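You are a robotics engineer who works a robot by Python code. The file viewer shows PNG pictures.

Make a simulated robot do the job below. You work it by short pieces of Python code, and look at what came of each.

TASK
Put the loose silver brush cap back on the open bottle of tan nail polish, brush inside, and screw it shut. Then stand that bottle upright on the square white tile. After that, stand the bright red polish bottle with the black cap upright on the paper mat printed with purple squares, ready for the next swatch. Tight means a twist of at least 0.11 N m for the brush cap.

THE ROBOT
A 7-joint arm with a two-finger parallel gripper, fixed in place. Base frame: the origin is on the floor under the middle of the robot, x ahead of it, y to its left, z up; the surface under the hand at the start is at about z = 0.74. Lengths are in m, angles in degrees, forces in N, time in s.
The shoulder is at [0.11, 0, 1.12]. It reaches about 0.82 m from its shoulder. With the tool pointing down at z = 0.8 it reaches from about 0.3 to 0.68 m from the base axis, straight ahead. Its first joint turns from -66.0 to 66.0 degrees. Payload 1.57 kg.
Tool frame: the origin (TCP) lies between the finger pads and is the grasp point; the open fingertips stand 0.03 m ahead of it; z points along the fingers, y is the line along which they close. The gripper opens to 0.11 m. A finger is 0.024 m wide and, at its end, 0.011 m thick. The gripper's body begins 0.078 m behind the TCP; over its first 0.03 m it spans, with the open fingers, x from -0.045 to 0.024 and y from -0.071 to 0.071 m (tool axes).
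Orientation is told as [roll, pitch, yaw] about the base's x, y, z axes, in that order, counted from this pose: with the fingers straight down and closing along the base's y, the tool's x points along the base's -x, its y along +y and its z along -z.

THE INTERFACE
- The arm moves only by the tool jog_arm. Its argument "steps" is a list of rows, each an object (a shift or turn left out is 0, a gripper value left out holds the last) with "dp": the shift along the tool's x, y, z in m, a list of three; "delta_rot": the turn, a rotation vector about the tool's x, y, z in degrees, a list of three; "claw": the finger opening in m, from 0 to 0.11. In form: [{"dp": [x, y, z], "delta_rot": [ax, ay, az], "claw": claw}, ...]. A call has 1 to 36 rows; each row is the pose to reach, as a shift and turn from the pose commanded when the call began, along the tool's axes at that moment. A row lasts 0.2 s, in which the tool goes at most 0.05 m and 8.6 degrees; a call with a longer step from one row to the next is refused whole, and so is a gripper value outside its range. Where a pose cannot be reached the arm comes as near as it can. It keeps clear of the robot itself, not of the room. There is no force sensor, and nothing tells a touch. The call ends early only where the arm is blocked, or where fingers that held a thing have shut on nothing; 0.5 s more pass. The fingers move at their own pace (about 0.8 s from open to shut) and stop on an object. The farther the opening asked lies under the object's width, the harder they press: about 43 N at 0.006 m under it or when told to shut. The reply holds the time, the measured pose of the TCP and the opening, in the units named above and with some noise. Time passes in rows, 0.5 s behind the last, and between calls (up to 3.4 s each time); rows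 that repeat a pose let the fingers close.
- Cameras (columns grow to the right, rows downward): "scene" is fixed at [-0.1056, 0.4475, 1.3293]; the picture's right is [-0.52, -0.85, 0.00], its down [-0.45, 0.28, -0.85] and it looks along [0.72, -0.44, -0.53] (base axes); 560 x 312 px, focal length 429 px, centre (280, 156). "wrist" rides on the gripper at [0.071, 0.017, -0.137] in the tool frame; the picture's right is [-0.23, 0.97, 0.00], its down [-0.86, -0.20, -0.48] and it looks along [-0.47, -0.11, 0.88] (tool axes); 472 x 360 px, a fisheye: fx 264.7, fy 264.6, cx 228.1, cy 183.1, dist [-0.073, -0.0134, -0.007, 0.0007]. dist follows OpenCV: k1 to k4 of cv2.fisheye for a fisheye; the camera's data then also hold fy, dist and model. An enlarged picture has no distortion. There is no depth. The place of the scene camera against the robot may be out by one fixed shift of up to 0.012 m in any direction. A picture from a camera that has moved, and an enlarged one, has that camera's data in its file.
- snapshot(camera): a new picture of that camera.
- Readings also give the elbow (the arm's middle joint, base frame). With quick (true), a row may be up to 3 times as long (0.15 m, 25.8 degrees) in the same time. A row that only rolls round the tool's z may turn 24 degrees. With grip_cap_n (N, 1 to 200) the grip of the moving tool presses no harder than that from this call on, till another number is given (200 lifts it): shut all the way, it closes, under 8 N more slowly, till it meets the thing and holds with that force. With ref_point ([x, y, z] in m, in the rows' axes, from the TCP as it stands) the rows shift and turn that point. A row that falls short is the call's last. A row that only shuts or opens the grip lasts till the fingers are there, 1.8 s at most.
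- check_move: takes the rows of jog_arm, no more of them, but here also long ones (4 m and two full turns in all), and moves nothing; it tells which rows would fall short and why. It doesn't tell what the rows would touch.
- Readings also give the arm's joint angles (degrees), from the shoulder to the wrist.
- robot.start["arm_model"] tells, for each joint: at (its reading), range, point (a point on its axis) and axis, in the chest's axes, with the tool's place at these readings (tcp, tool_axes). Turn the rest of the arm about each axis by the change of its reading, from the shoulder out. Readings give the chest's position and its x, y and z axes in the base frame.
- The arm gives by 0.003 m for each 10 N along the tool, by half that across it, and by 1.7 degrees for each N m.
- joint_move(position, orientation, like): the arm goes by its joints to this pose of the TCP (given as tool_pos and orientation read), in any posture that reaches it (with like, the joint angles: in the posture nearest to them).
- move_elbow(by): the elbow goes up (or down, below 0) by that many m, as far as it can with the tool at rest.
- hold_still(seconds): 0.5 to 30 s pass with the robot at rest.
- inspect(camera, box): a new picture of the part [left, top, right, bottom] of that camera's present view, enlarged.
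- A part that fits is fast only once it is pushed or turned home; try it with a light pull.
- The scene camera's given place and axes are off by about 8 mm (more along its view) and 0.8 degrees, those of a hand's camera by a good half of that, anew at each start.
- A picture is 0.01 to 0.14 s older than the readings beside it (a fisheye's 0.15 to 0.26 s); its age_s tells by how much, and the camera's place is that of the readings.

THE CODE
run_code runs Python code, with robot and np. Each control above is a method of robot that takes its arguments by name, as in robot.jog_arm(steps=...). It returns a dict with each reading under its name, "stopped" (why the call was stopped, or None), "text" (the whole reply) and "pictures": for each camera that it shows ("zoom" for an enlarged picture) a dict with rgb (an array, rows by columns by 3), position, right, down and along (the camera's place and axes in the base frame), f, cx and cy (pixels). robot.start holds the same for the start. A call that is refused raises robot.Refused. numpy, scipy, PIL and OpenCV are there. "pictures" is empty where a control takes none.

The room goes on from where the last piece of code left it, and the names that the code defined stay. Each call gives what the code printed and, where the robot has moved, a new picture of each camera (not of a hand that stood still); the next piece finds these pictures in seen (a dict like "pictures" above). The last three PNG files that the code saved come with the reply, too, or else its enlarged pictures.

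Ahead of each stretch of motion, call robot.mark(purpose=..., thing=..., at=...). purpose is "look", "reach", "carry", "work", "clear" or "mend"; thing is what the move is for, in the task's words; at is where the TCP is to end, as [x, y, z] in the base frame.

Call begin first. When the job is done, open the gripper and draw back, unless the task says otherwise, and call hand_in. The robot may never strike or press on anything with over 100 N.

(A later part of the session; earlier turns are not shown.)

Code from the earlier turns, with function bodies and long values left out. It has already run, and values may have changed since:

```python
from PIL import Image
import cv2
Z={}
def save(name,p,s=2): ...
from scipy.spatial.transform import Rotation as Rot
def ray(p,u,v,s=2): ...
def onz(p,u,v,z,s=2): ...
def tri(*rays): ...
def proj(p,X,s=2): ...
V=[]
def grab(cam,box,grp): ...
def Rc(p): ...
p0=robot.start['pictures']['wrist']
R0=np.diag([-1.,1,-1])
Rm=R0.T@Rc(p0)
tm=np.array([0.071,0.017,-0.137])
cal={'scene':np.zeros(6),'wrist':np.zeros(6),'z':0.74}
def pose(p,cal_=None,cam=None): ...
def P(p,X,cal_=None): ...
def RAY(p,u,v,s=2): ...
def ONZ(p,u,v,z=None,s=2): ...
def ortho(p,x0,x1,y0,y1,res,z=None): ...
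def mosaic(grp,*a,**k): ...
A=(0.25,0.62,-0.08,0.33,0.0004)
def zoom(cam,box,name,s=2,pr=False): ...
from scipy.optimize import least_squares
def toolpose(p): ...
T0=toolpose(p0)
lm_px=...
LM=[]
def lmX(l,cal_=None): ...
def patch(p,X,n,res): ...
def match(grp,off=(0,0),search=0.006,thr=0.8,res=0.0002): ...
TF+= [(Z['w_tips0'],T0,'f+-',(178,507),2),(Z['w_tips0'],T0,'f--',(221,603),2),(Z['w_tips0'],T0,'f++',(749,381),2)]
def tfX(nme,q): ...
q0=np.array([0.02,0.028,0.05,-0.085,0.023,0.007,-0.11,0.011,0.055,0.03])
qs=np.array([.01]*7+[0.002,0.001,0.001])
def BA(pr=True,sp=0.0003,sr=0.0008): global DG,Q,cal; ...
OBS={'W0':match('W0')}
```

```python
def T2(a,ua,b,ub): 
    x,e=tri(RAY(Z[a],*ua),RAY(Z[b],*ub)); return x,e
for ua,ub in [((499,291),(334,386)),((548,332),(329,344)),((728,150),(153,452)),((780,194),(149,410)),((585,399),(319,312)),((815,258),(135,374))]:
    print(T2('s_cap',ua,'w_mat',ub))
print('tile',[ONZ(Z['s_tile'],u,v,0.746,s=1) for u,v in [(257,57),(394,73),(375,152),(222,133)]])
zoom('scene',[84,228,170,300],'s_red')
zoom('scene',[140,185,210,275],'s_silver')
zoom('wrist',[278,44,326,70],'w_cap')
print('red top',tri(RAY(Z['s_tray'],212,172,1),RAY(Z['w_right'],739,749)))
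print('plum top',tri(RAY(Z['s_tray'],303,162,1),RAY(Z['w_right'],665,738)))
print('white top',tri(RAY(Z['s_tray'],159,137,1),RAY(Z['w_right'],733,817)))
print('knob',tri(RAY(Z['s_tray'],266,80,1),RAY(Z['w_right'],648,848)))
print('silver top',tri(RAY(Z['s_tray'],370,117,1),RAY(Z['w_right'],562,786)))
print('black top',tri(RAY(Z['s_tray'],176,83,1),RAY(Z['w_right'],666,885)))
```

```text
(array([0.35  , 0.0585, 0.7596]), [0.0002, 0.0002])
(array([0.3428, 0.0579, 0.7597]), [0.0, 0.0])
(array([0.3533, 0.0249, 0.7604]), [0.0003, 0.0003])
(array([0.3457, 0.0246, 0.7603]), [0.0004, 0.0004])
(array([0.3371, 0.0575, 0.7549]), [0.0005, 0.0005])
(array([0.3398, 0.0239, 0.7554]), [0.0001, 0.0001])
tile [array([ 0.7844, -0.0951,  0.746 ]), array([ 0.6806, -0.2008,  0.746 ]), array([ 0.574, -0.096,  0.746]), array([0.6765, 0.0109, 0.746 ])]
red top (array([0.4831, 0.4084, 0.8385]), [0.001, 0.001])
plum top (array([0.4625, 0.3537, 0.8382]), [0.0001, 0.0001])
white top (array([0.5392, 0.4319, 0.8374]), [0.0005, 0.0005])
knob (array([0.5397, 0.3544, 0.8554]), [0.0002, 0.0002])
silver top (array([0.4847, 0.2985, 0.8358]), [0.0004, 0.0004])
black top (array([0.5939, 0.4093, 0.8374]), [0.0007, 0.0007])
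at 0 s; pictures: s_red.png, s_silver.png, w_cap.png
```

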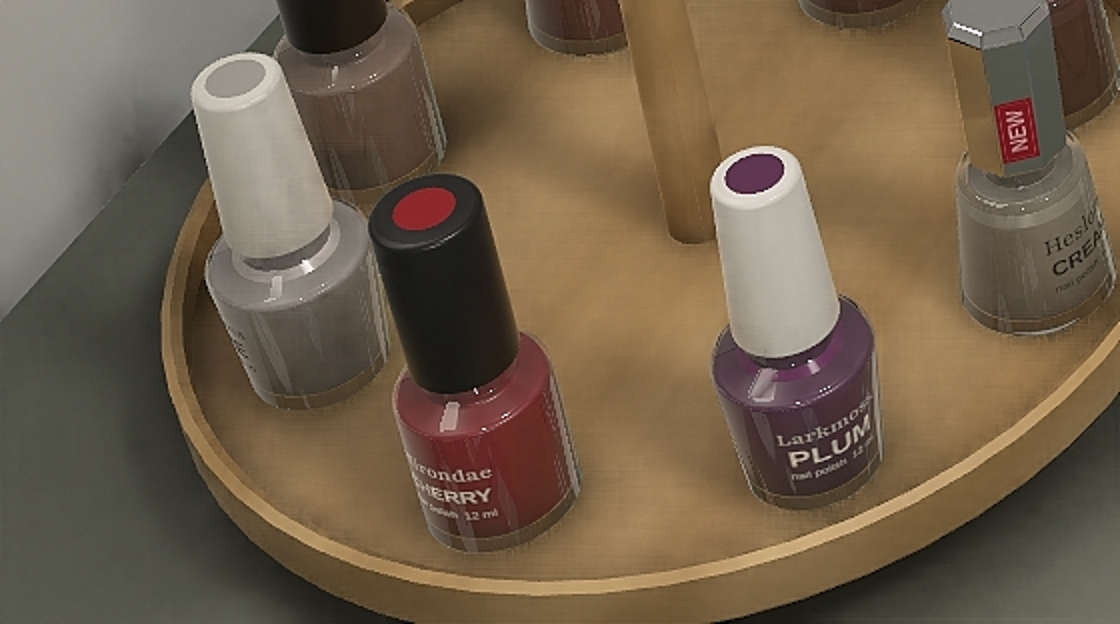

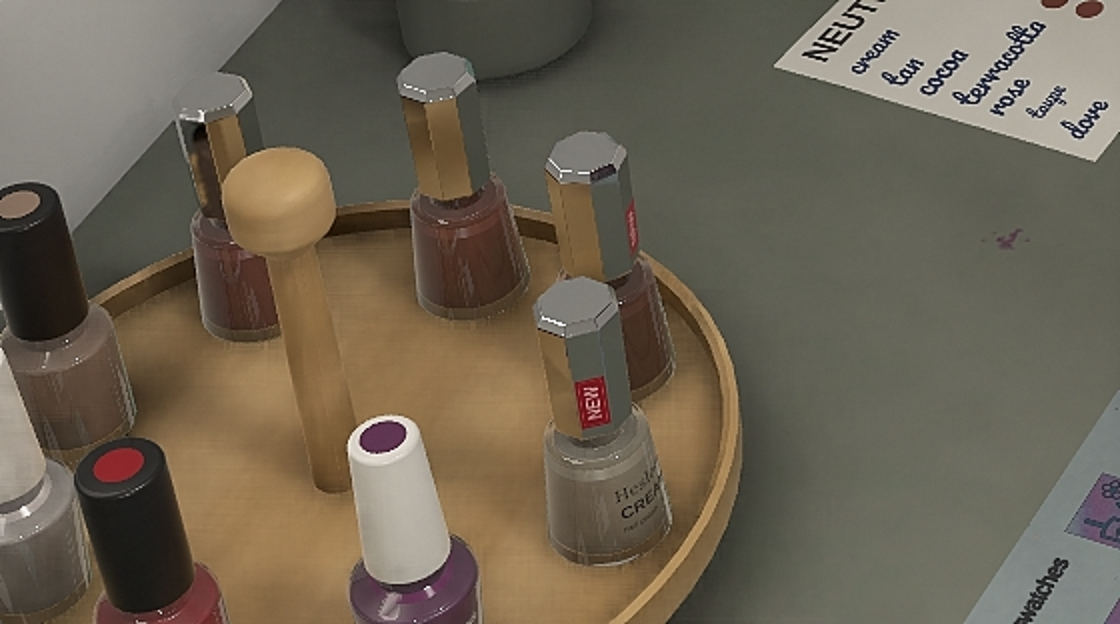

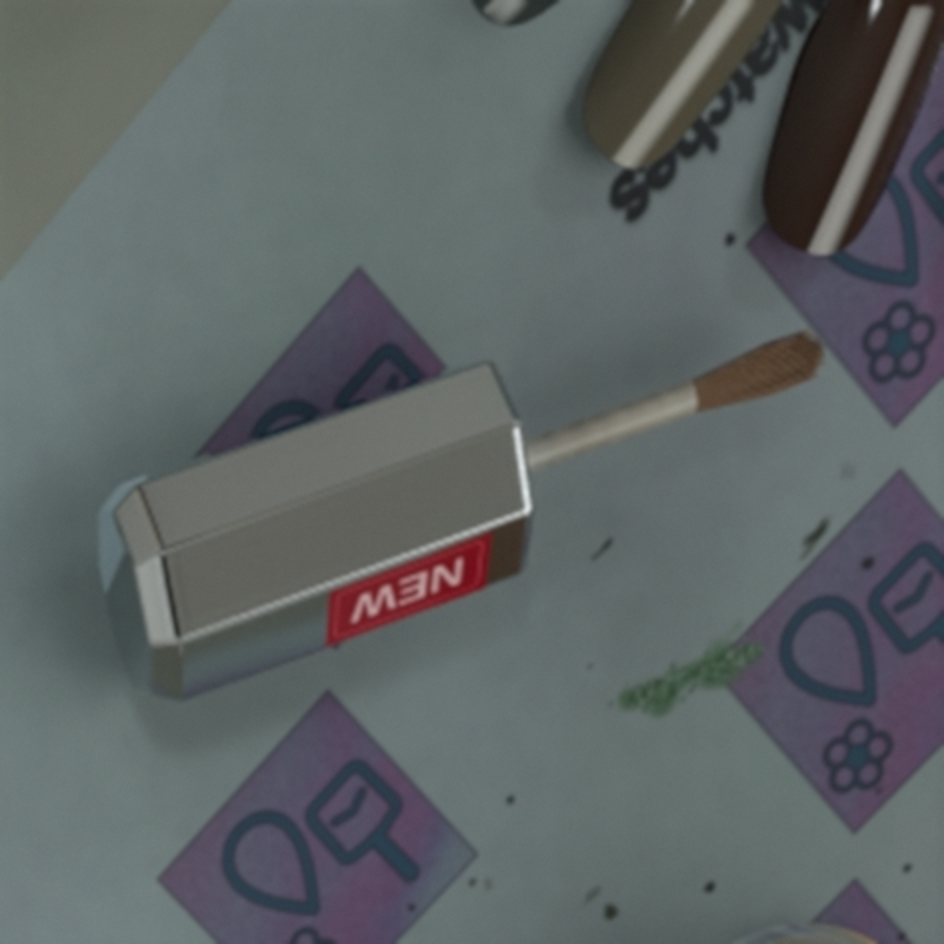

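```python
from scipy.spatial.transform import Slerp
ez=np.array([0,0,1.])
CMD=[T0[0].copy(),R0.copy()]
print(CMD)
def rows_of(poses,claws=None,base=None):
    t0,Rr=base or CMD; rows=[]
    for k,(t,R) in enumerate(poses):
        row={'dp':(Rr.T@(t-t0)).tolist(),'delta_rot':np.degrees(Rot.from_matrix(Rr.T@R).as_rotvec()).tolist()}
        if claws is not None and claws[k] is not None: row['claw']=float(claws[k])
        rows.append(row)
    return rows
def ease(n):
    # trapezoid-like speed profile
    u=(np.arange(n)+0.5)/n; v=np.sin(np.pi/2*np.clip(np.minimum(u,1-u)/0.3,0,1)); return np.cumsum(v)/v.sum()
def bez(pts,s):
    pts=[np.array(p,float) for p in pts]
    while len(pts)>1: pts=[a*(1-s)+b*s for a,b in zip(pts[:-1],pts[1:])]
    return pts[0]
def rint(Ra,Rb,s): return Ra@Rot.from_rotvec(s*Rot.from_matrix(Ra.T@Rb).as_rotvec()).as_matrix()
def path(t,R,n,via=()):
    return [(bez([CMD[0],*via,t],s),rint(CMD[1],R,s)) for s in ease(n)]
def steps(poses):
    a=[tuple(CMD)]+list(poses)
    return max(np.linalg.norm(q[0]-p[0]) for p,q in zip(a[:-1],a[1:])),max(np.degrees(Rot.from_matrix(p[1].T@q[1]).magnitude()) for p,q in zip(a[:-1],a[1:]))
def now():
    return toolpose(robot.snapshot(camera='wrist')['pictures']['wrist'])
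def err():
    T=now(); print('cmd',CMD[0],'err mm',(T[0]-CMD[0])*1e3,'deg',np.degrees(Rot.from_matrix(T[1]@CMD[1].T).as_rotvec())); return T
def go(poses,claws=None,**k):
    r=robot.jog_arm(steps=rows_of(poses,claws),**k)
    CMD[0],CMD[1]=poses[-1][0].copy(),poses[-1][1].copy()
    print(r['text'],'| stopped:',r['stopped']); err(); return r
def Rz(d): return Rot.from_rotvec([0,0,np.radians(d)]).as_matrix()
a=np.array([-0.0906,0.9959,0])
def Rgrasp(a): return np.stack([(a+ez)/2**.5,np.cross(a,ez),(a-ez)/2**.5],1)
Rg=Rgrasp(a)
tg=np.array([0.3495,0.0246,0.772])
tpre=tg-0.03*a+0.045*ez
Ri=Rg@Rz(180)
ti=np.array([0.4125,0.0873,0.87])-0.022*a
seq=[(tpre,Rg),(tg,Rg),(tg+0.05*ez,Rg),((tg+ti)/2+0.03*ez,Rg@Rz(-90)),(ti,Rg@Rz(-179.9)),(ti-0.05*ez,Ri),(np.array([0.4125,0.0873,0.82]),Rz(95)@R0),(np.array([0.4125,0.0873,0.82]),Rz(140)@R0),(np.array([0.4125,0.0873,0.82]),Rz(185)@R0)]
print(robot.check_move(steps=rows_of(seq)))
print(steps(path(tpre,Rg,16)))
```

```text
[array([ 0.3968, -0.0758,  1.0058]), array([[-1.,  0.,  0.],
       [ 0.,  1.,  0.],
       [ 0.,  0., -1.]])]
{'stopped': None, 'text': 'every row is in reach', 'every row is in reach': '', 'pictures': {}}
(np.float64(0.016459860331451914), np.float64(7.492832920717245))
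at 0 s; pictures: scene, wrist
```

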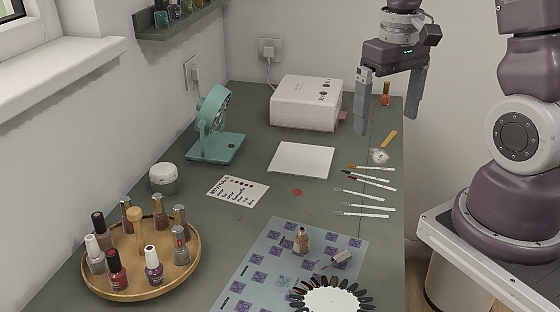

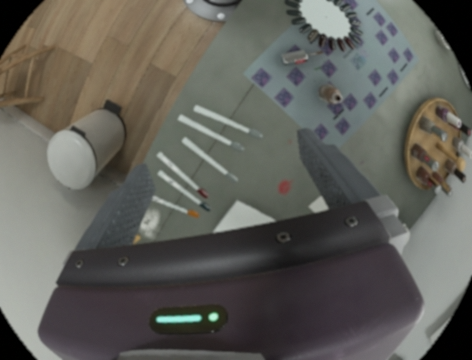

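```python
robot.mark(purpose='reach',thing='loose silver brush cap',at=tg.tolist())
ps=path(tpre,Rg,16)
r=go(ps,np.linspace(0.106,0.046,16))
T1=now()
zoom('wrist',[120,0,360,200],'w1')
zoom('scene',[310,140,450,280],'s1')
```

```text
t: 3.8
tool_pos: [0.3544, -0.0044, 0.817]
orientation: [0.0, 44.8, -85.0]
opening: 0.0465
joint angles: [35.5, 66.4, 9.9, 114.2, 47.3, 37.7, 8.3]
elbow: [0.3728, -0.1787, 1.2291]
joints allow a turn about the tool's z of: [180.0, -260.0]
chest position: [0.1111, -0.0006, 1.1188]
chest axes: [[1.0, 0.0, 0.0], [0.0, 1.0, 0.0], [0.0, 0.0, 1.0]] | stopped: None
cmd [ 0.3522 -0.0053  0.817 ] err mm [2.1542 1.3906 0.1494] deg [-0.1173  0.0524 -0.2108]
at 4 s; pictures: scene, wrist, w1.png, s1.png
```

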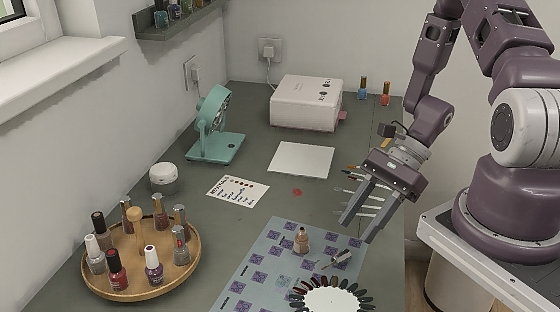

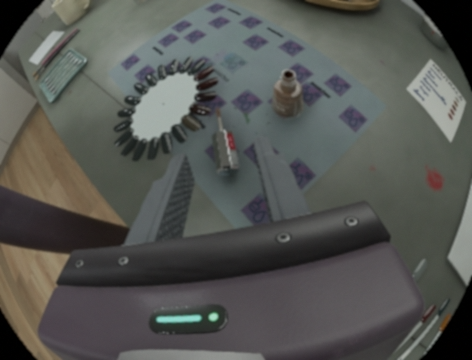

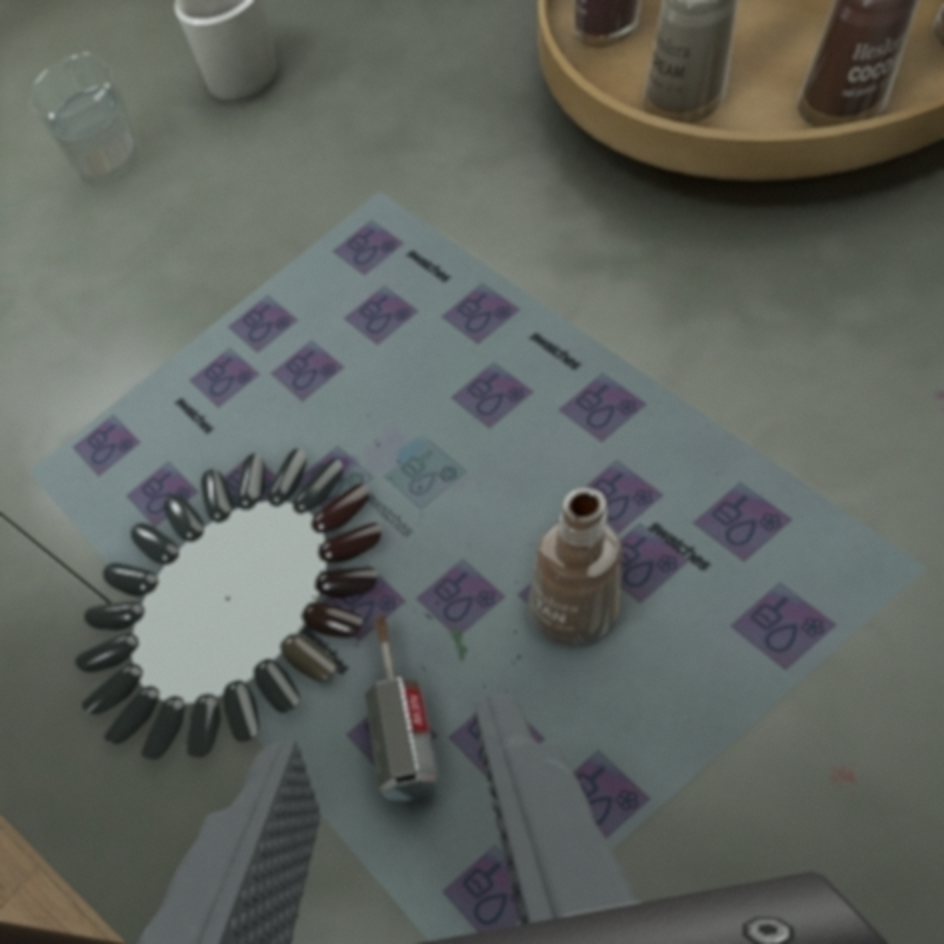

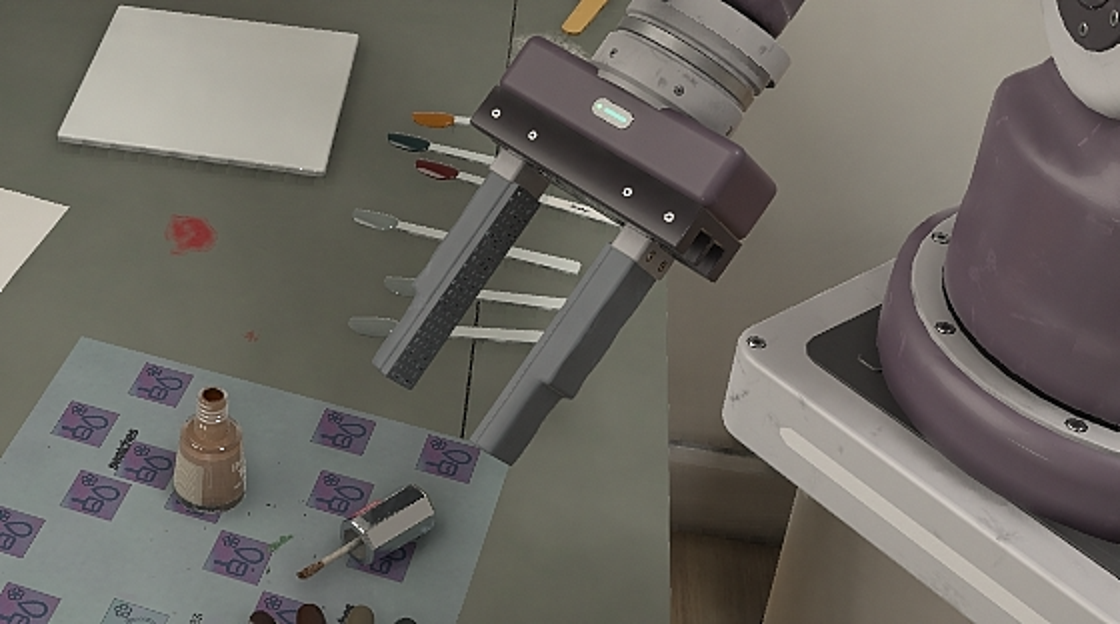

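```python
for b in [[200,10,300,90],[265,30,375,140],[200,80,310,190],[375,60,472,200]]:
    grab('wrist',b,'W1')
OBS['W1']=match('W1')
for o in OBS['W1']: print(o[0],round(float(o[3]),2),o[4])
def overlay(name,pts=None,lines=None,s=2,out=None):
    p=Z[name]; im=cv2.resize(p['rgb'],None,fx=s,fy=s,interpolation=cv2.INTER_CUBIC).copy()
    q=lambda X:tuple(np.round((P(p,X)*s-0.5)*16).astype(int).tolist())
    for X in (pts if pts is not None else []): cv2.circle(im,q(X),32,(255,0,0),-1,cv2.LINE_AA,4)
    for L in (lines or []):
        for A_,B_ in zip(L[:-1],L[1:]): cv2.line(im,q(A_),q(B_),(0,255,0),1,cv2.LINE_AA,4)
    Image.fromarray(im).save((out or name)+'.png')
zoom('scene',[345,152,439,204],'s_led1')
print([ (P(Z['s_led1'],T1[0]+T1[1]@tfX(n,Q))*2).round(1) for n in ['s+2','s+1','s-1','s-2','led']])
zoom('wrist',[180,98,275,188],'w_cap1')
zoom('wrist',[258,62,318,122],'w_bot1')
```

```text
0 0.91 [-0.0002  0.0011  0.    ]
1 0.91 [-0.0001  0.0012  0.    ]
4 0.92 [0.0001 0.0007 0.    ]
5 0.92 [0.0001 0.0009 0.    ]
6 0.86 [0.0002 0.0007 0.    ]
7 0.93 [0.0002 0.0014 0.    ]
11 0.92 [0.0002 0.0011 0.    ]
12 0.94 [-0.0001  0.0011  0.    ]
13 0.96 [-0.      0.0007  0.    ]
14 0.96 [0.0001 0.0005 0.    ]
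15 0.9 [-0.0005  0.0014  0.    ]
[array([234.7, 165.7]), array([332.3, 224.5]), array([583.8, 376.1]), array([694.3, 442.8]), array([509.7, 147.3])]
at 4 s; pictures: s_led1.png, w_cap1.png, w_bot1.png
```

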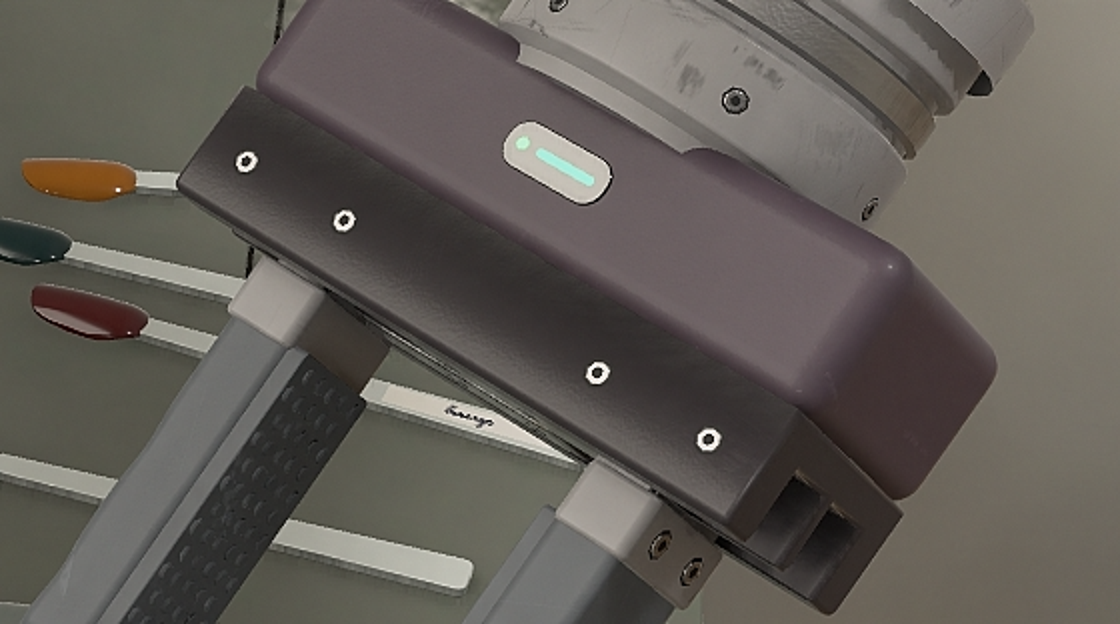

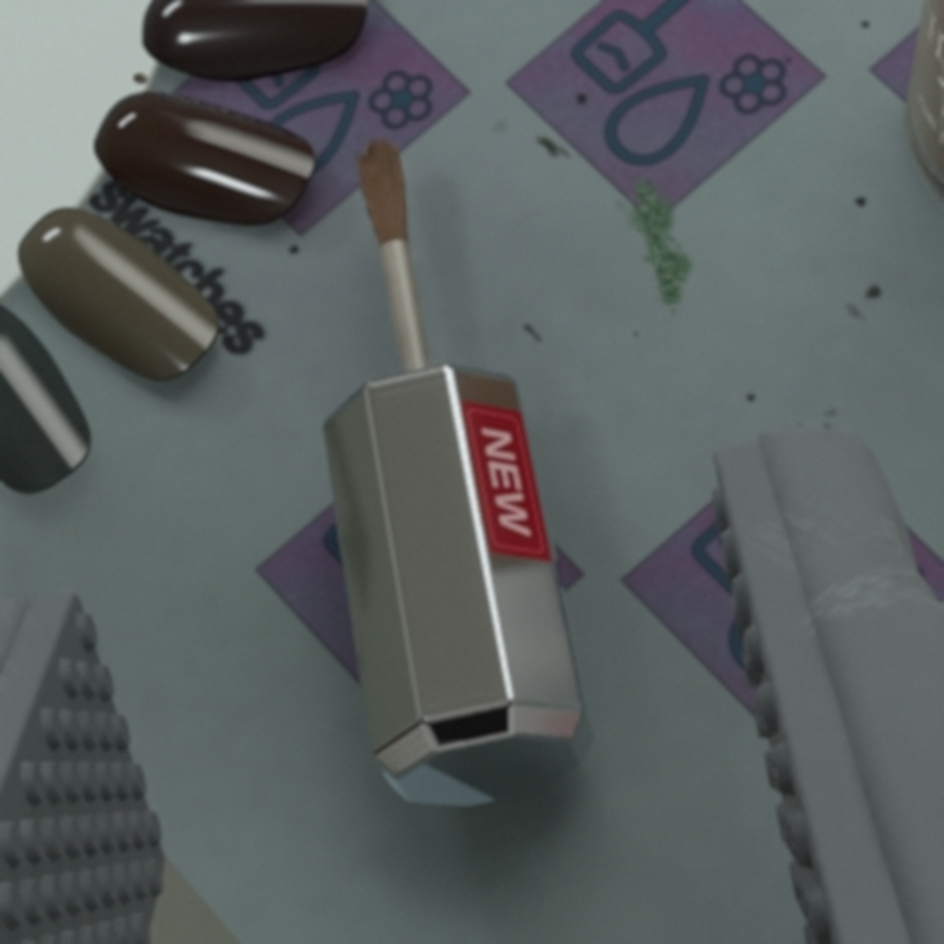

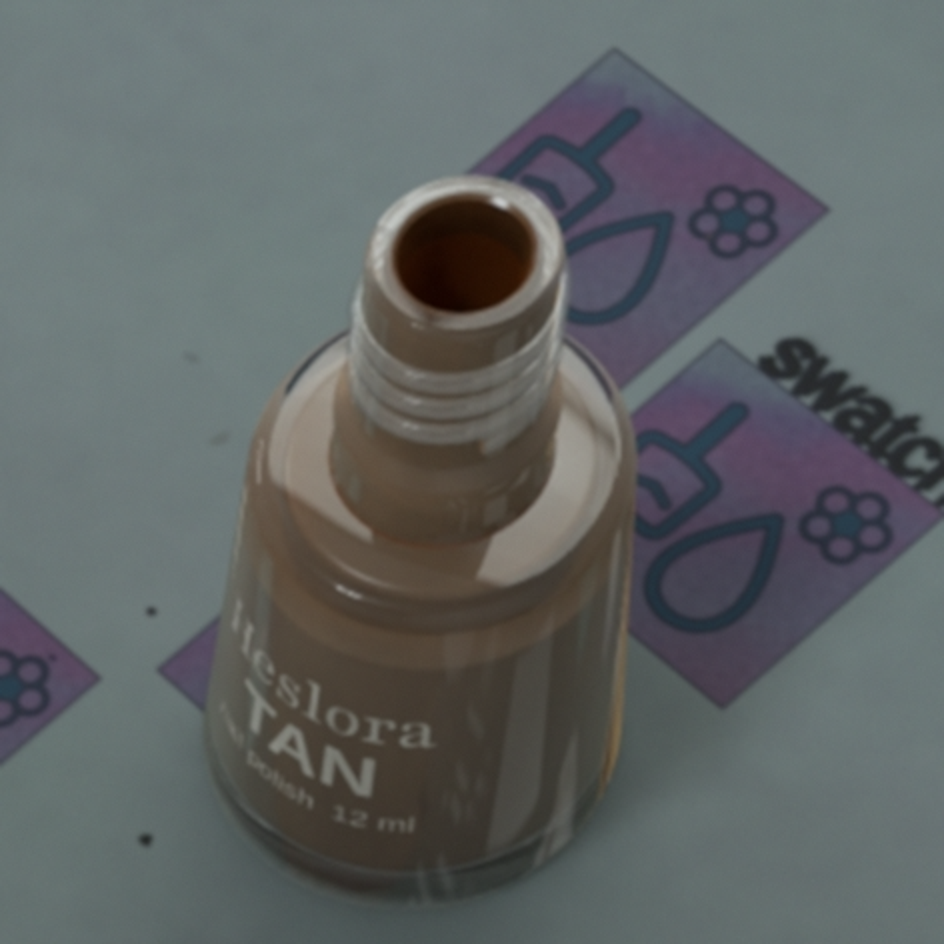

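```python
for nme,uv in zip(['s+2','s+1','s-1','s-2','led'],[(246.5,161.5),(344.5,220.5),(597.5,373),(708.5,439.5),(523,143.5)]): TF.append((Z['s_led1'],T1,nme,uv,1.0))
BA()
def TR(*a): 
    return tri(*[RAY(Z[n],*uv) for n,uv in zip(a[::2],a[1::2])])
def capmeas():
    m=TR('s_bot',(592,126),'w_mat',(577,731),'w_bot1',(466,252)); print('mouth',m)
    print('tip',TR('s_cap',(294,506),'w_cap',(818,351),'w_cap1',(380,150)))
    print('brs',TR('s_cap',(380,459),'w_cap',(697,396),'w_cap1',(394,246)))
    c=[TR('s_cap',(499,291),'w_cap',(525,511),'w_cap1',(447,372)),TR('s_cap',(548,332),'w_cap',(514,425),'w_cap1',(368,388)),
       TR('s_cap',(728,150),'w_cap',(180,637),'w_cap1',(509,702)),TR('s_cap',(780,194),'w_cap',(165,549),'w_cap1',(422,719))]
    for x in c: print(x)
    return m[0],np.array([x[0] for x in c])
M,c=capmeas()
d=(c[0]+c[1]-c[2]-c[3]);d/=np.linalg.norm(d);print(d,c.mean(0))
```

```text
{'scene': array([-0.0079, -0.0137,  0.0102,  0.0012, -0.0001, -0.0029]), 'wrist': array([ 0.0035,  0.0015, -0.0062,  0.0017, -0.0003, -0.0023]), 'z': np.float64(0.7395350097620543)} 
Q [ 0.0226  0.0252  0.046  -0.0881  0.0237  0.0065 -0.1121  0.0111  0.0557  0.029 ] 
sd [0.0013 0.0008 0.0007 0.0006 0.0015 0.0009 0.0001 0.0003 0.0006 0.001  0.0009 0.0014 0.0008] 
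dg [[ 0.      0.0001  0.0002 -0.0004 -0.0004  0.    ]
 [-0.     -0.0001 -0.      0.0003  0.0004 -0.0002]] 
rms 0.3541052194908664 0.7887764970119704 0.43784617361009043 1.4762655575654264
mouth (array([0.4134, 0.0885, 0.794 ]), [0.0001, 0.0002, 0.0002])
tip (array([0.344 , 0.0908, 0.7497]), [0.0003, 0.0006, 0.0006])
brs (array([0.3448, 0.0792, 0.7499]), [0.0001, 0.0003, 0.0003])
(array([0.3506, 0.0596, 0.7591]), [0.0001, 0.0003, 0.0003])
(array([0.343 , 0.059 , 0.7593]), [0.0001, 0.0003, 0.0002])
(array([0.354 , 0.0257, 0.7597]), [0.0002, 0.0003, 0.0003])
(array([0.3459, 0.0251, 0.7596]), [0.0001, 0.0003, 0.0002])
[-0.0935  0.9955 -0.013 ] [0.3484 0.0423 0.7594]
at 4 s; pictures: none, as the robot has not moved
```

```python
CMD[0]=T1[0].copy()
a=np.array([-0.0935,0.9956,0]); a/=np.linalg.norm(a)
Rg=Rgrasp(a)
tg=np.array([0.350,0.0255,0.7716])
robot.mark(purpose='reach',thing='loose silver brush cap',at=tg.tolist())
r=go(path(tg,Rg,7),np.linspace(0.046,0.036,7))
T2_=now()
zoom('wrist',[160,100,300,230],'w2')
zoom('scene',[305,222,398,274],'s2')
```

```text
t: 5.4
tool_pos: [0.3472, 0.0254, 0.7704]
orientation: [0.0, 45.0, -84.5]
opening: 0.0354
joint angles: [35.0, 75.5, 13.5, 112.5, 50.9, 30.2, 3.5]
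elbow: [0.389, -0.1823, 1.1805]
joints allow a turn about the tool's z of: [190.0, -290.0]
chest position: [0.1111, -0.0006, 1.1188]
chest axes: [[1.0, 0.0, 0.0], [0.0, 1.0, 0.0], [0.0, 0.0, 1.0]] | stopped: None
cmd [0.35   0.0255 0.7716] err mm [-3.2403  0.483  -0.495 ] deg [0.0249 0.1693 0.1488]
at 5 s; pictures: scene, wrist, w2.png, s2.png
```

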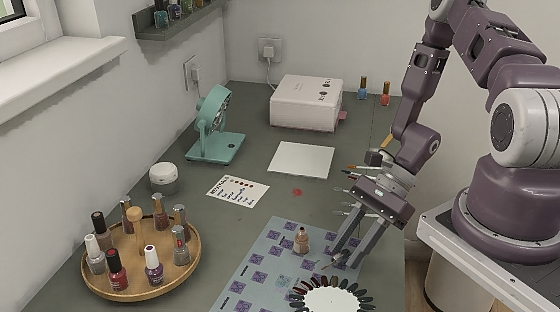

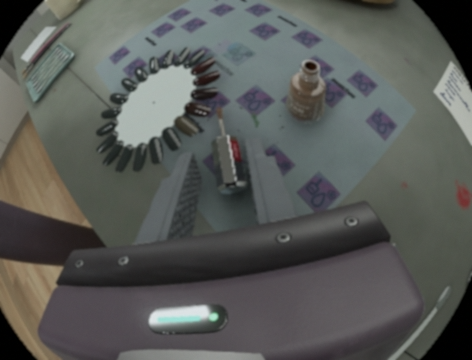

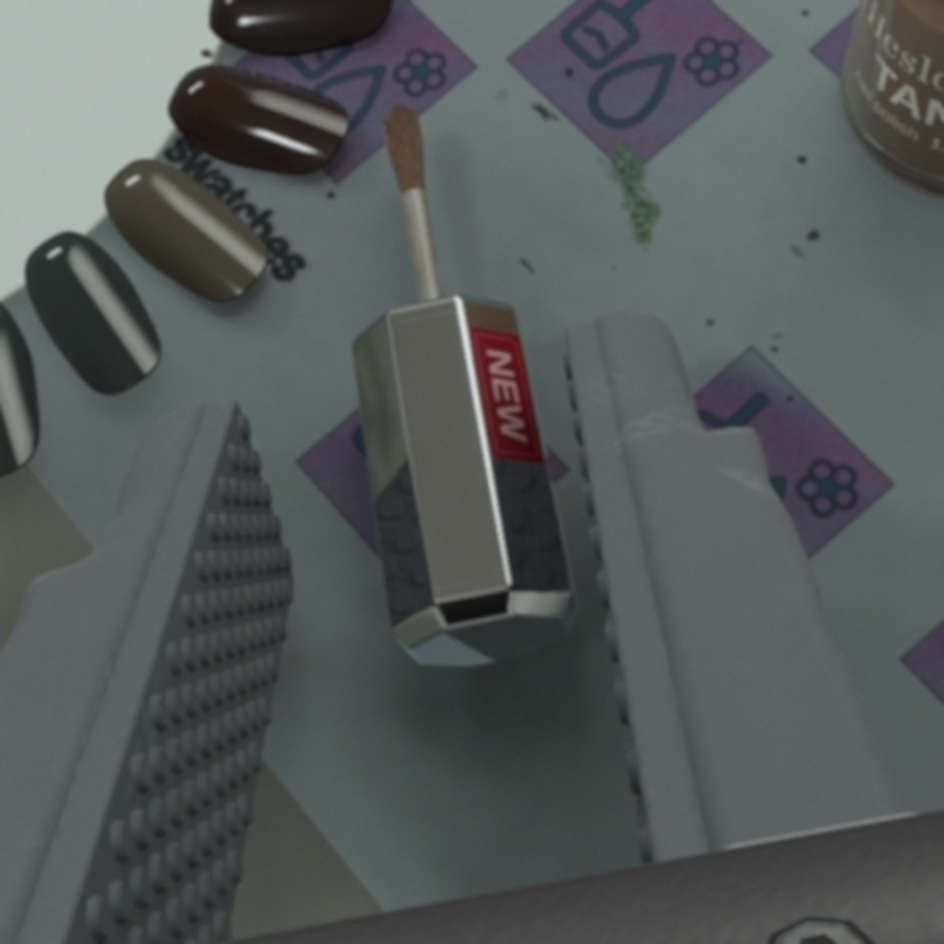

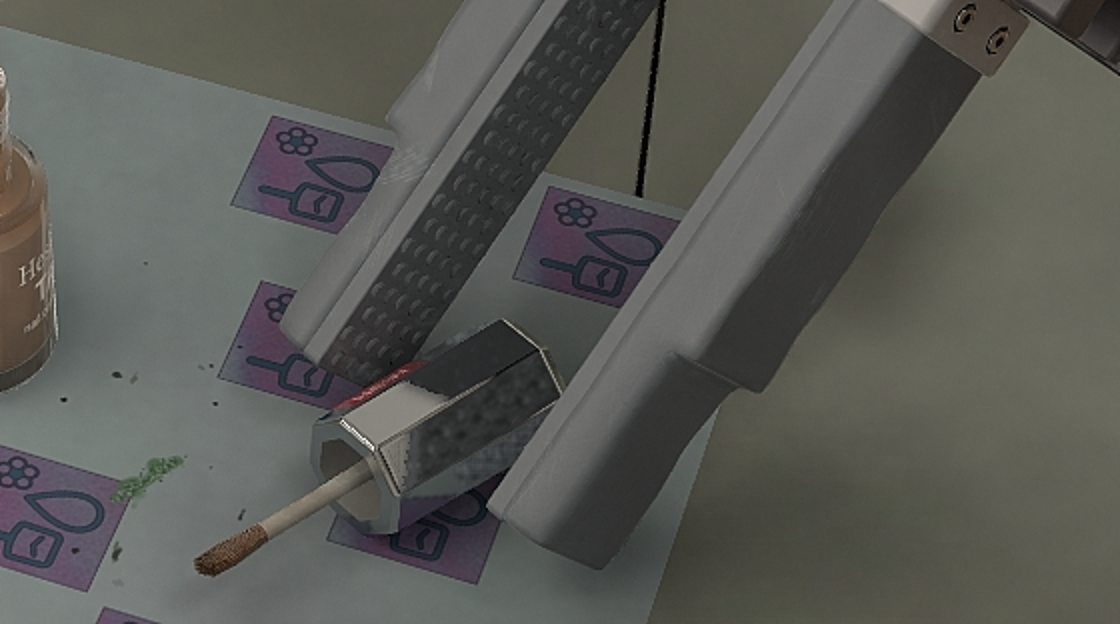

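```python
for b in [[200,0,310,90],[300,30,420,150],[215,70,330,170],[290,140,400,215]]:
    grab('wrist',b,'W2')
OBS['W2']=match('W2')
for o in OBS['W2']: print(o[0],round(float(o[3]),2),o[4])
BA()
M,c=capmeas()
print('cap in tool',(c-T2_[0])@T2_[1])
```

```text
0 0.87 [-0.0015 -0.0005  0.    ]
1 0.88 [-0.0016  0.0002  0.    ]
4 0.89 [-0.0004 -0.0022  0.    ]
5 0.9 [-0.0004 -0.0014  0.    ]
6 0.84 [ 0.0002 -0.0023  0.    ]
7 0.9 [-0.0001  0.0001  0.    ]
8 0.85 [-0.0007  0.0013  0.    ]
11 0.89 [ 0.     -0.0008  0.    ]
12 0.91 [-0.0012 -0.0003  0.    ]
13 0.95 [-0.0008 -0.0018  0.    ]
14 0.95 [-0.     -0.0028  0.    ]
16 0.94 [-0.0028 -0.0007  0.    ]
{'scene': array([-0.0085, -0.0137,  0.0095,  0.0008,  0.0003, -0.0032]), 'wrist': array([ 0.0036,  0.0017, -0.0062,  0.0028, -0.0001, -0.0026]), 'z': np.float64(0.7390757799324209)} 
Q [ 0.0223  0.0253  0.0461 -0.088   0.0234  0.0065 -0.112   0.0111  0.0557  0.0292] 
sd [0.0012 0.0007 0.0007 0.0005 0.0014 0.0007 0.0001 0.0002 0.0006 0.0008 0.0007 0.0013 0.0008] 
dg [[ 0.0001  0.0001  0.0002 -0.0006 -0.0005  0.0002]
 [-0.0001 -0.0002  0.0003 -0.0002  0.0003 -0.0001]
 [-0.0003  0.0009 -0.0025  0.0003  0.     -0.0003]] 
rms 0.500712037151219 1.329505038543806 0.4838423792135717 1.6807400609240801
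mouth (array([0.4134, 0.0887, 0.7936]), [0.0001, 0.0003, 0.0002])
tip (array([0.3438, 0.0911, 0.7493]), [0.0003, 0.0007, 0.0006])
brs (array([0.3447, 0.0795, 0.7495]), [0.0002, 0.0004, 0.0003])
(array([0.3505, 0.0598, 0.7587]), [0.0001, 0.0004, 0.0003])
(array([0.3428, 0.0592, 0.7589]), [0.0001, 0.0003, 0.0003])
(array([0.3539, 0.0258, 0.7592]), [0.0002, 0.0004, 0.0003])
(array([0.3458, 0.0252, 0.7592]), [0.0001, 0.0003, 0.0003])
cap in tool [[ 0.0148  0.007   0.0324]
 [ 0.015  -0.0007  0.0323]
 [-0.009   0.0071  0.0078]
 [-0.0089 -0.001   0.008 ]]
at 5 s; pictures: 057_zoom.png, 058_zoom.png, 059_zoom.png
```

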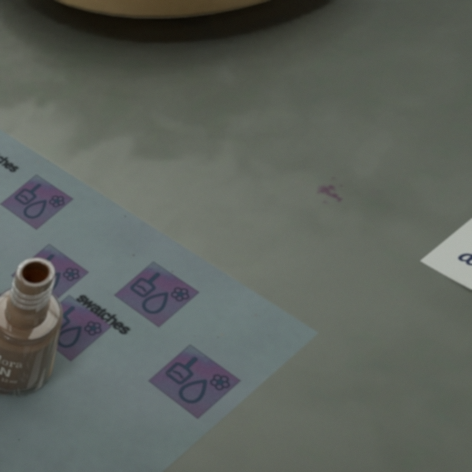

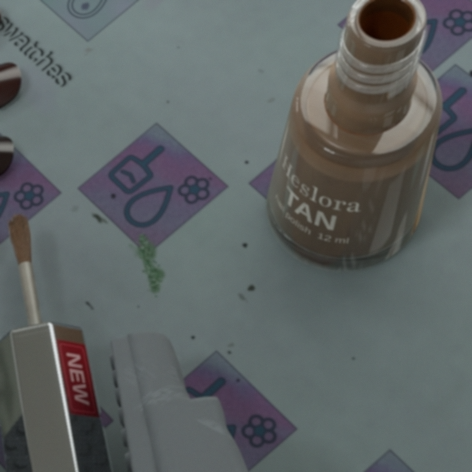

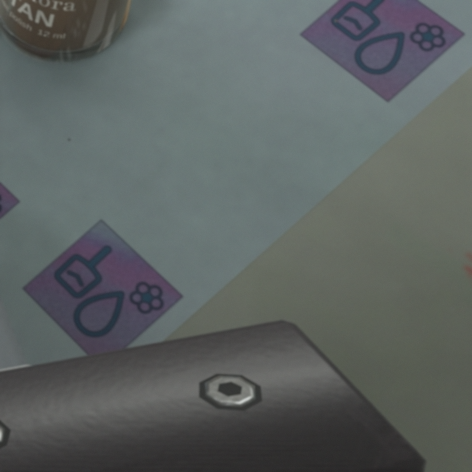

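```python
r=robot.hold_still(seconds=0.5); print(r['text'])
T2_=err()
V[:]=[p for p in V if p['grp']!='W2']
for b in [[200,0,310,90],[300,30,420,150],[215,70,330,170],[290,140,400,215]]:
    grab('wrist',b,'W2')
OBS['W2']=match('W2')
BA()
M,c=capmeas()
print('cap in tool',(c-T2_[0])@T2_[1])
zoom('wrist',[160,100,300,230],'w2')
```

```text
t: 5.9
tool_pos: [0.3473, 0.0252, 0.7707]
orientation: [0.1, 45.0, -84.5]
opening: 0.0354
joint angles: [35.1, 75.4, 13.5, 112.6, 51.0, 30.1, 3.4]
elbow: [0.3836, -0.1859, 1.178]
chest position: [0.1111, -0.0006, 1.1188]
chest axes: [[1.0, 0.0, 0.0], [0.0, 1.0, 0.0], [0.0, 0.0, 1.0]]
cmd [0.35   0.0255 0.7716] err mm [-3.1277  0.2746 -0.2447] deg [-0.0214  0.1339  0.1214]
{'scene': array([-0.0082, -0.0137,  0.0098,  0.001 ,  0.0001, -0.0033]), 'wrist': array([ 0.0035,  0.0017, -0.0063,  0.0025, -0.    , -0.0027]), 'z': np.float64(0.739517609672251)} 
Q [ 0.0224  0.0252  0.046  -0.0882  0.0236  0.0065 -0.1122  0.0111  0.0557  0.029 ] 
sd [0.0012 0.0007 0.0007 0.0005 0.0014 0.0007 0.0001 0.0002 0.0006 0.0008 0.0007 0.0013 0.0007] 
dg [[ 0.0001  0.0001  0.0002 -0.0005 -0.0004  0.0001]
 [-0.0002 -0.0002  0.0002 -0.      0.0001 -0.0002]
 [ 0.0001  0.0003 -0.0003  0.0003  0.0003 -0.0002]] 
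rms 0.4897560675863261 1.4218885857987096 0.4436783452503385 1.5207792175101815
mouth (array([0.4133, 0.0886, 0.7939]), [0.0001, 0.0003, 0.0003])
tip (array([0.3438, 0.0909, 0.7497]), [0.0003, 0.0007, 0.0006])
brs (array([0.3447, 0.0794, 0.7498]), [0.0002, 0.0004, 0.0004])
(array([0.3505, 0.0597, 0.759 ]), [0.0001, 0.0004, 0.0003])
(array([0.3428, 0.0591, 0.7592]), [0.0001, 0.0004, 0.0003])
(array([0.3539, 0.0257, 0.7596]), [0.0002, 0.0004, 0.0003])
(array([0.3458, 0.0251, 0.7595]), [0.0001, 0.0004, 0.0003])
cap in tool [[ 0.0149  0.0068  0.0324]
 [ 0.0151 -0.0008  0.0323]
 [-0.0088  0.007   0.0078]
 [-0.0088 -0.0011  0.008 ]]
at 6 s; pictures: scene, wrist, w2.png
```

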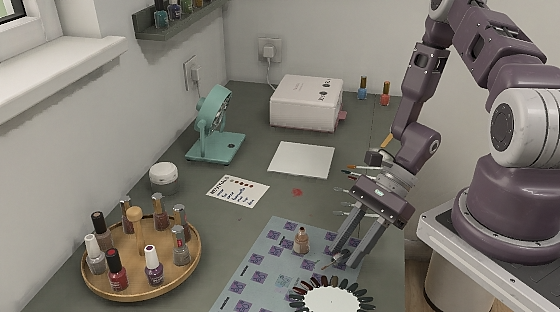

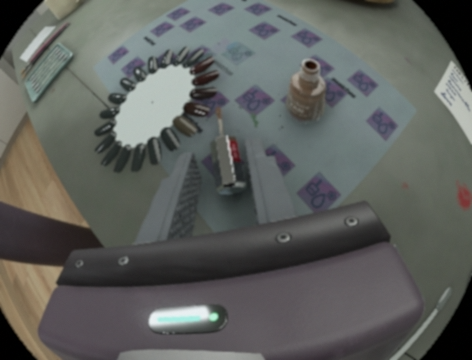

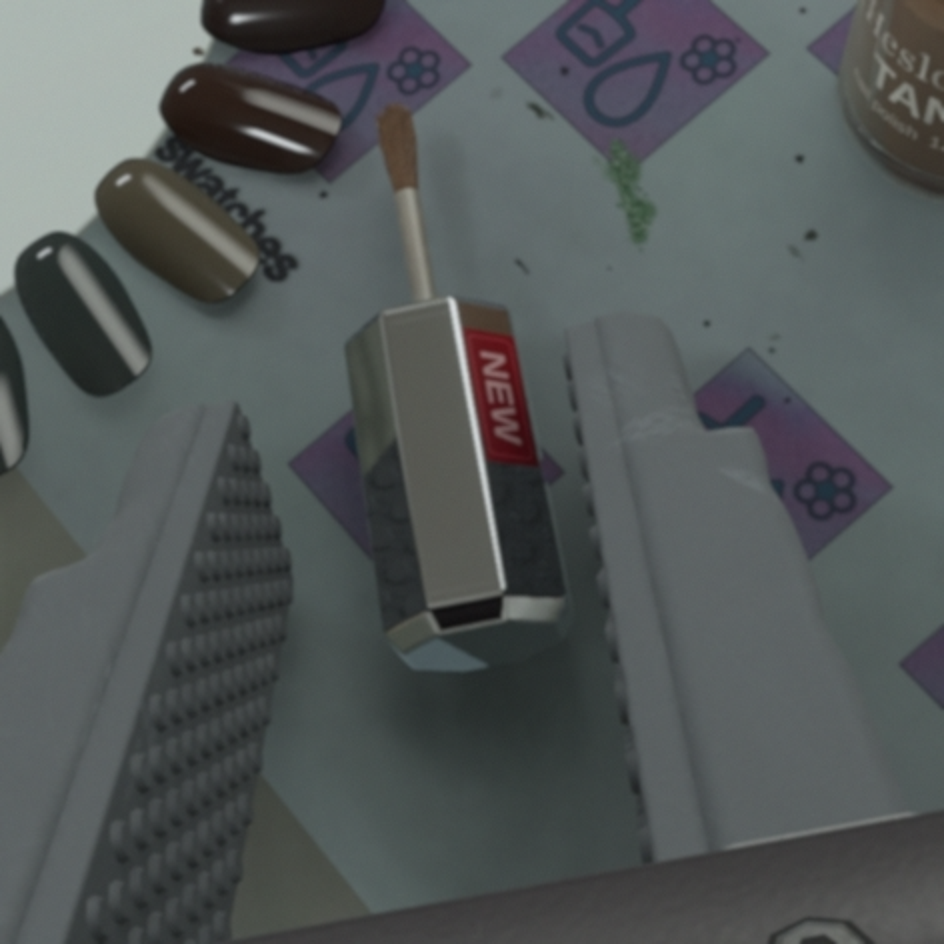

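```python
CMD[0]=T2_[0].copy()
t=CMD[0]+0.0026*Rg[:,1]
robot.mark(purpose='reach',thing='loose silver brush cap',at=t.tolist())
r=go([(t,Rg),(t,Rg)],[0.03,0.0],grip_cap_n=25)
T3=now()
zoom('wrist',[160,100,300,230],'w3')
zoom('scene',[305,222,398,274],'s3')
```

```text
t: 7.2
tool_pos: [0.3522, 0.0255, 0.771]
orientation: [0.0, 45.0, -84.5]
opening: 0.0191
joint angles: [34.5, 75.3, 13.3, 111.9, 50.7, 30.8, 4.3]
elbow: [0.386, -0.1865, 1.1829]
joints allow a turn about the tool's z of: [190.0, -290.0]
chest position: [0.1111, -0.0006, 1.1188]
chest axes: [[1.0, 0.0, 0.0], [0.0, 1.0, 0.0], [0.0, 0.0, 1.0]] | stopped: None
cmd [0.3495 0.026  0.7714] err mm [0.3434 0.1696 0.3003] deg [0.0202 0.0481 0.106 ]
at 7 s; pictures: scene, wrist, w3.png, s3.png
```

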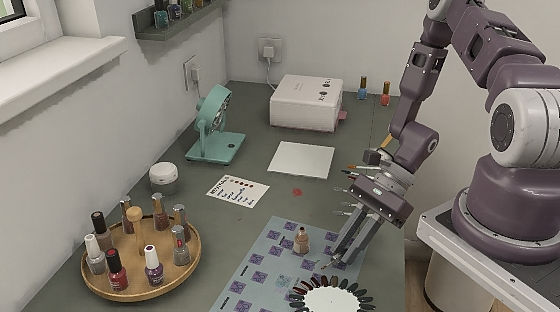

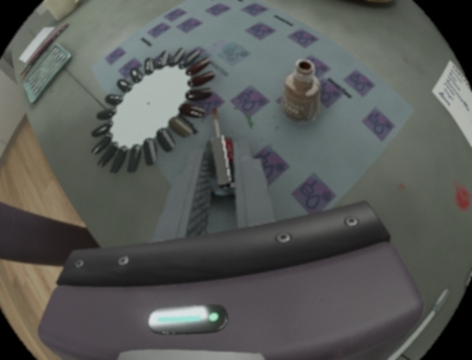

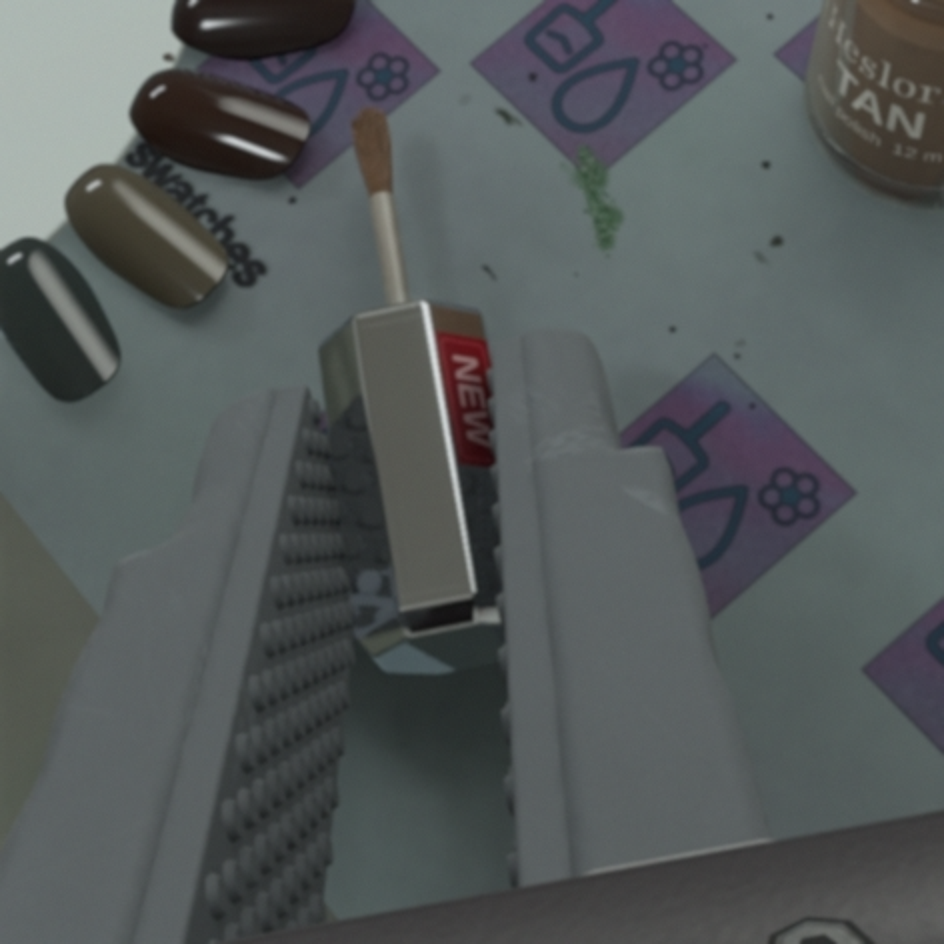

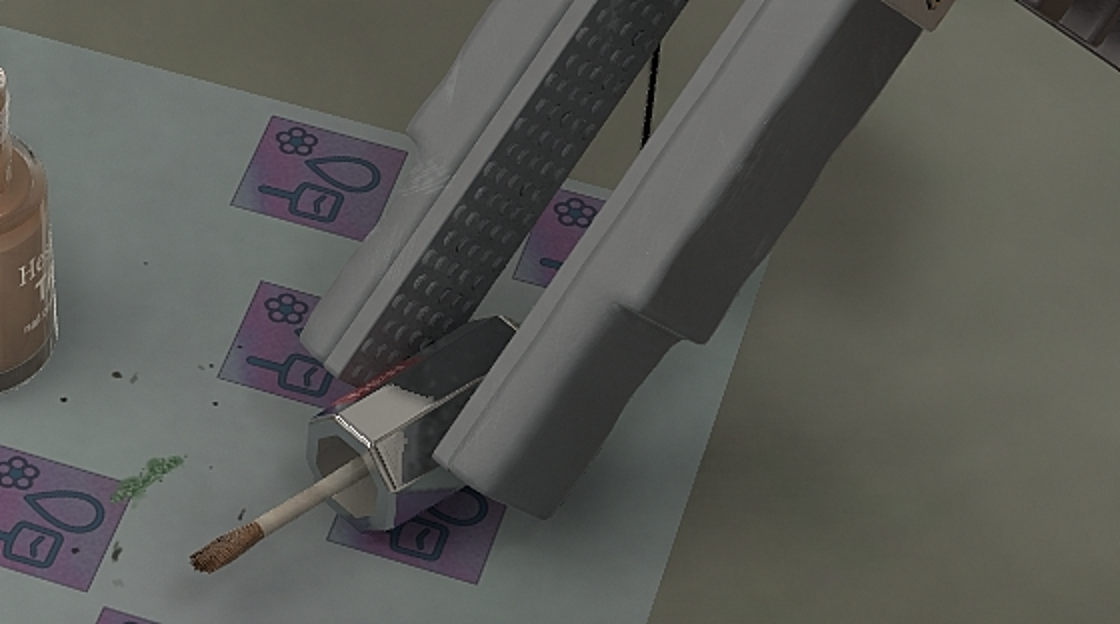

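```python
CMD[0]=T3[0].copy()
tipw=TR('s3',(199,564),'w3',(370,118)); brs=TR('s3',(258,530),'w3',(381,196)); print(tipw,brs)
tip_t=T3[1].T@(tipw[0]-T3[0]); print(tip_t)
Ri=Rg@Rz(180)
ti=M+np.array([0,0,0.009])-Ri@tip_t; print(ti)
n=29
sp=ease(n); u=(np.arange(n)+1)/n
sp=1-(1-u)**2*(1+2*u*(1-u)**3)   # quick start upward, gentle end
v=np.sin(np.pi/2*np.clip(np.minimum((np.arange(n)-1.5)/4,(n-0.5-np.arange(n))/7),0,1)); sr=np.cumsum(v)/v.sum()
ps=[(bez([CMD[0],CMD[0]+0.075*ez,np.array([0.375,0.04,ti[2]+0.015]),ti+0.008*ez,ti],s),Rg@Rz(-180*q)) for s,q in zip(sp,sr)]
print(steps(ps))
tips=np.array([t+R@tip_t for t,R in ps]); print(tips[::2]); print('min dist to mouth',np.linalg.norm(tips-M,axis=1).min())
chk=robot.check_move(steps=rows_of(ps))['text']; print(chk)
if 'every row' in chk and tips[:,2].min()>0.749 and steps(ps)[1]<8.6:
    robot.mark(purpose='carry',thing='silver brush cap to the tan bottle',at=(ti-0.045*ez).tolist())
    r=go(ps)
    T4=now()
    zoom('wrist',[160,60,300,190],'w4')
    zoom('scene',[255,188,349,245],'s4')
```

```text
(array([0.344 , 0.0911, 0.7502]), [0.0003, 0.0003]) (array([0.3447, 0.0798, 0.7508]), [0.0, 0.0])
[0.0309 0.0004 0.0612]
[0.4157 0.0673 0.868 ]
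(np.float64(0.013019878272190196), np.float64(7.816361505495319))
[[0.3442 0.0911 0.7532]
 [0.3442 0.0915 0.7718]
 [0.3423 0.0927 0.7965]
 [0.3424 0.0946 0.8173]
 [0.3465 0.097  0.8304]
 [0.353  0.0991 0.8356]
 [0.3605 0.0999 0.8347]
 [0.3681 0.0993 0.8301]
 [0.3755 0.0973 0.8237]
 [0.3829 0.0945 0.8171]
 [0.3906 0.0917 0.8113]
 [0.3986 0.0895 0.8068]
 [0.4062 0.0885 0.8041]
 [0.4114 0.0885 0.8031]
 [0.4133 0.0886 0.8029]]
min dist to mouth 0.009000000000000008
every row is in reach
t: 13.3
tool_pos: [0.4187, 0.0658, 0.8667]
orientation: [0.1, -45.1, 95.4]
opening: 0.0191
joint angles: [47.9, 67.5, 52.2, 122.4, -13.5, 21.2, -95.5]
elbow: [0.3369, -0.2217, 1.2365]
joints allow a turn about the tool's z of: [340.0, -120.0]
chest position: [0.1111, -0.0006, 1.1188]
chest axes: [[1.0, 0.0, 0.0], [0.0, 1.0, 0.0], [0.0, 0.0, 1.0]] | stopped: None
cmd [0.4157 0.0673 0.868 ] err mm [ 2.3459 -1.165  -0.5216] deg [ 0.1125  0.1088 -0.1139]
at 13 s; pictures: scene, wrist, w4.png, s4.png
```

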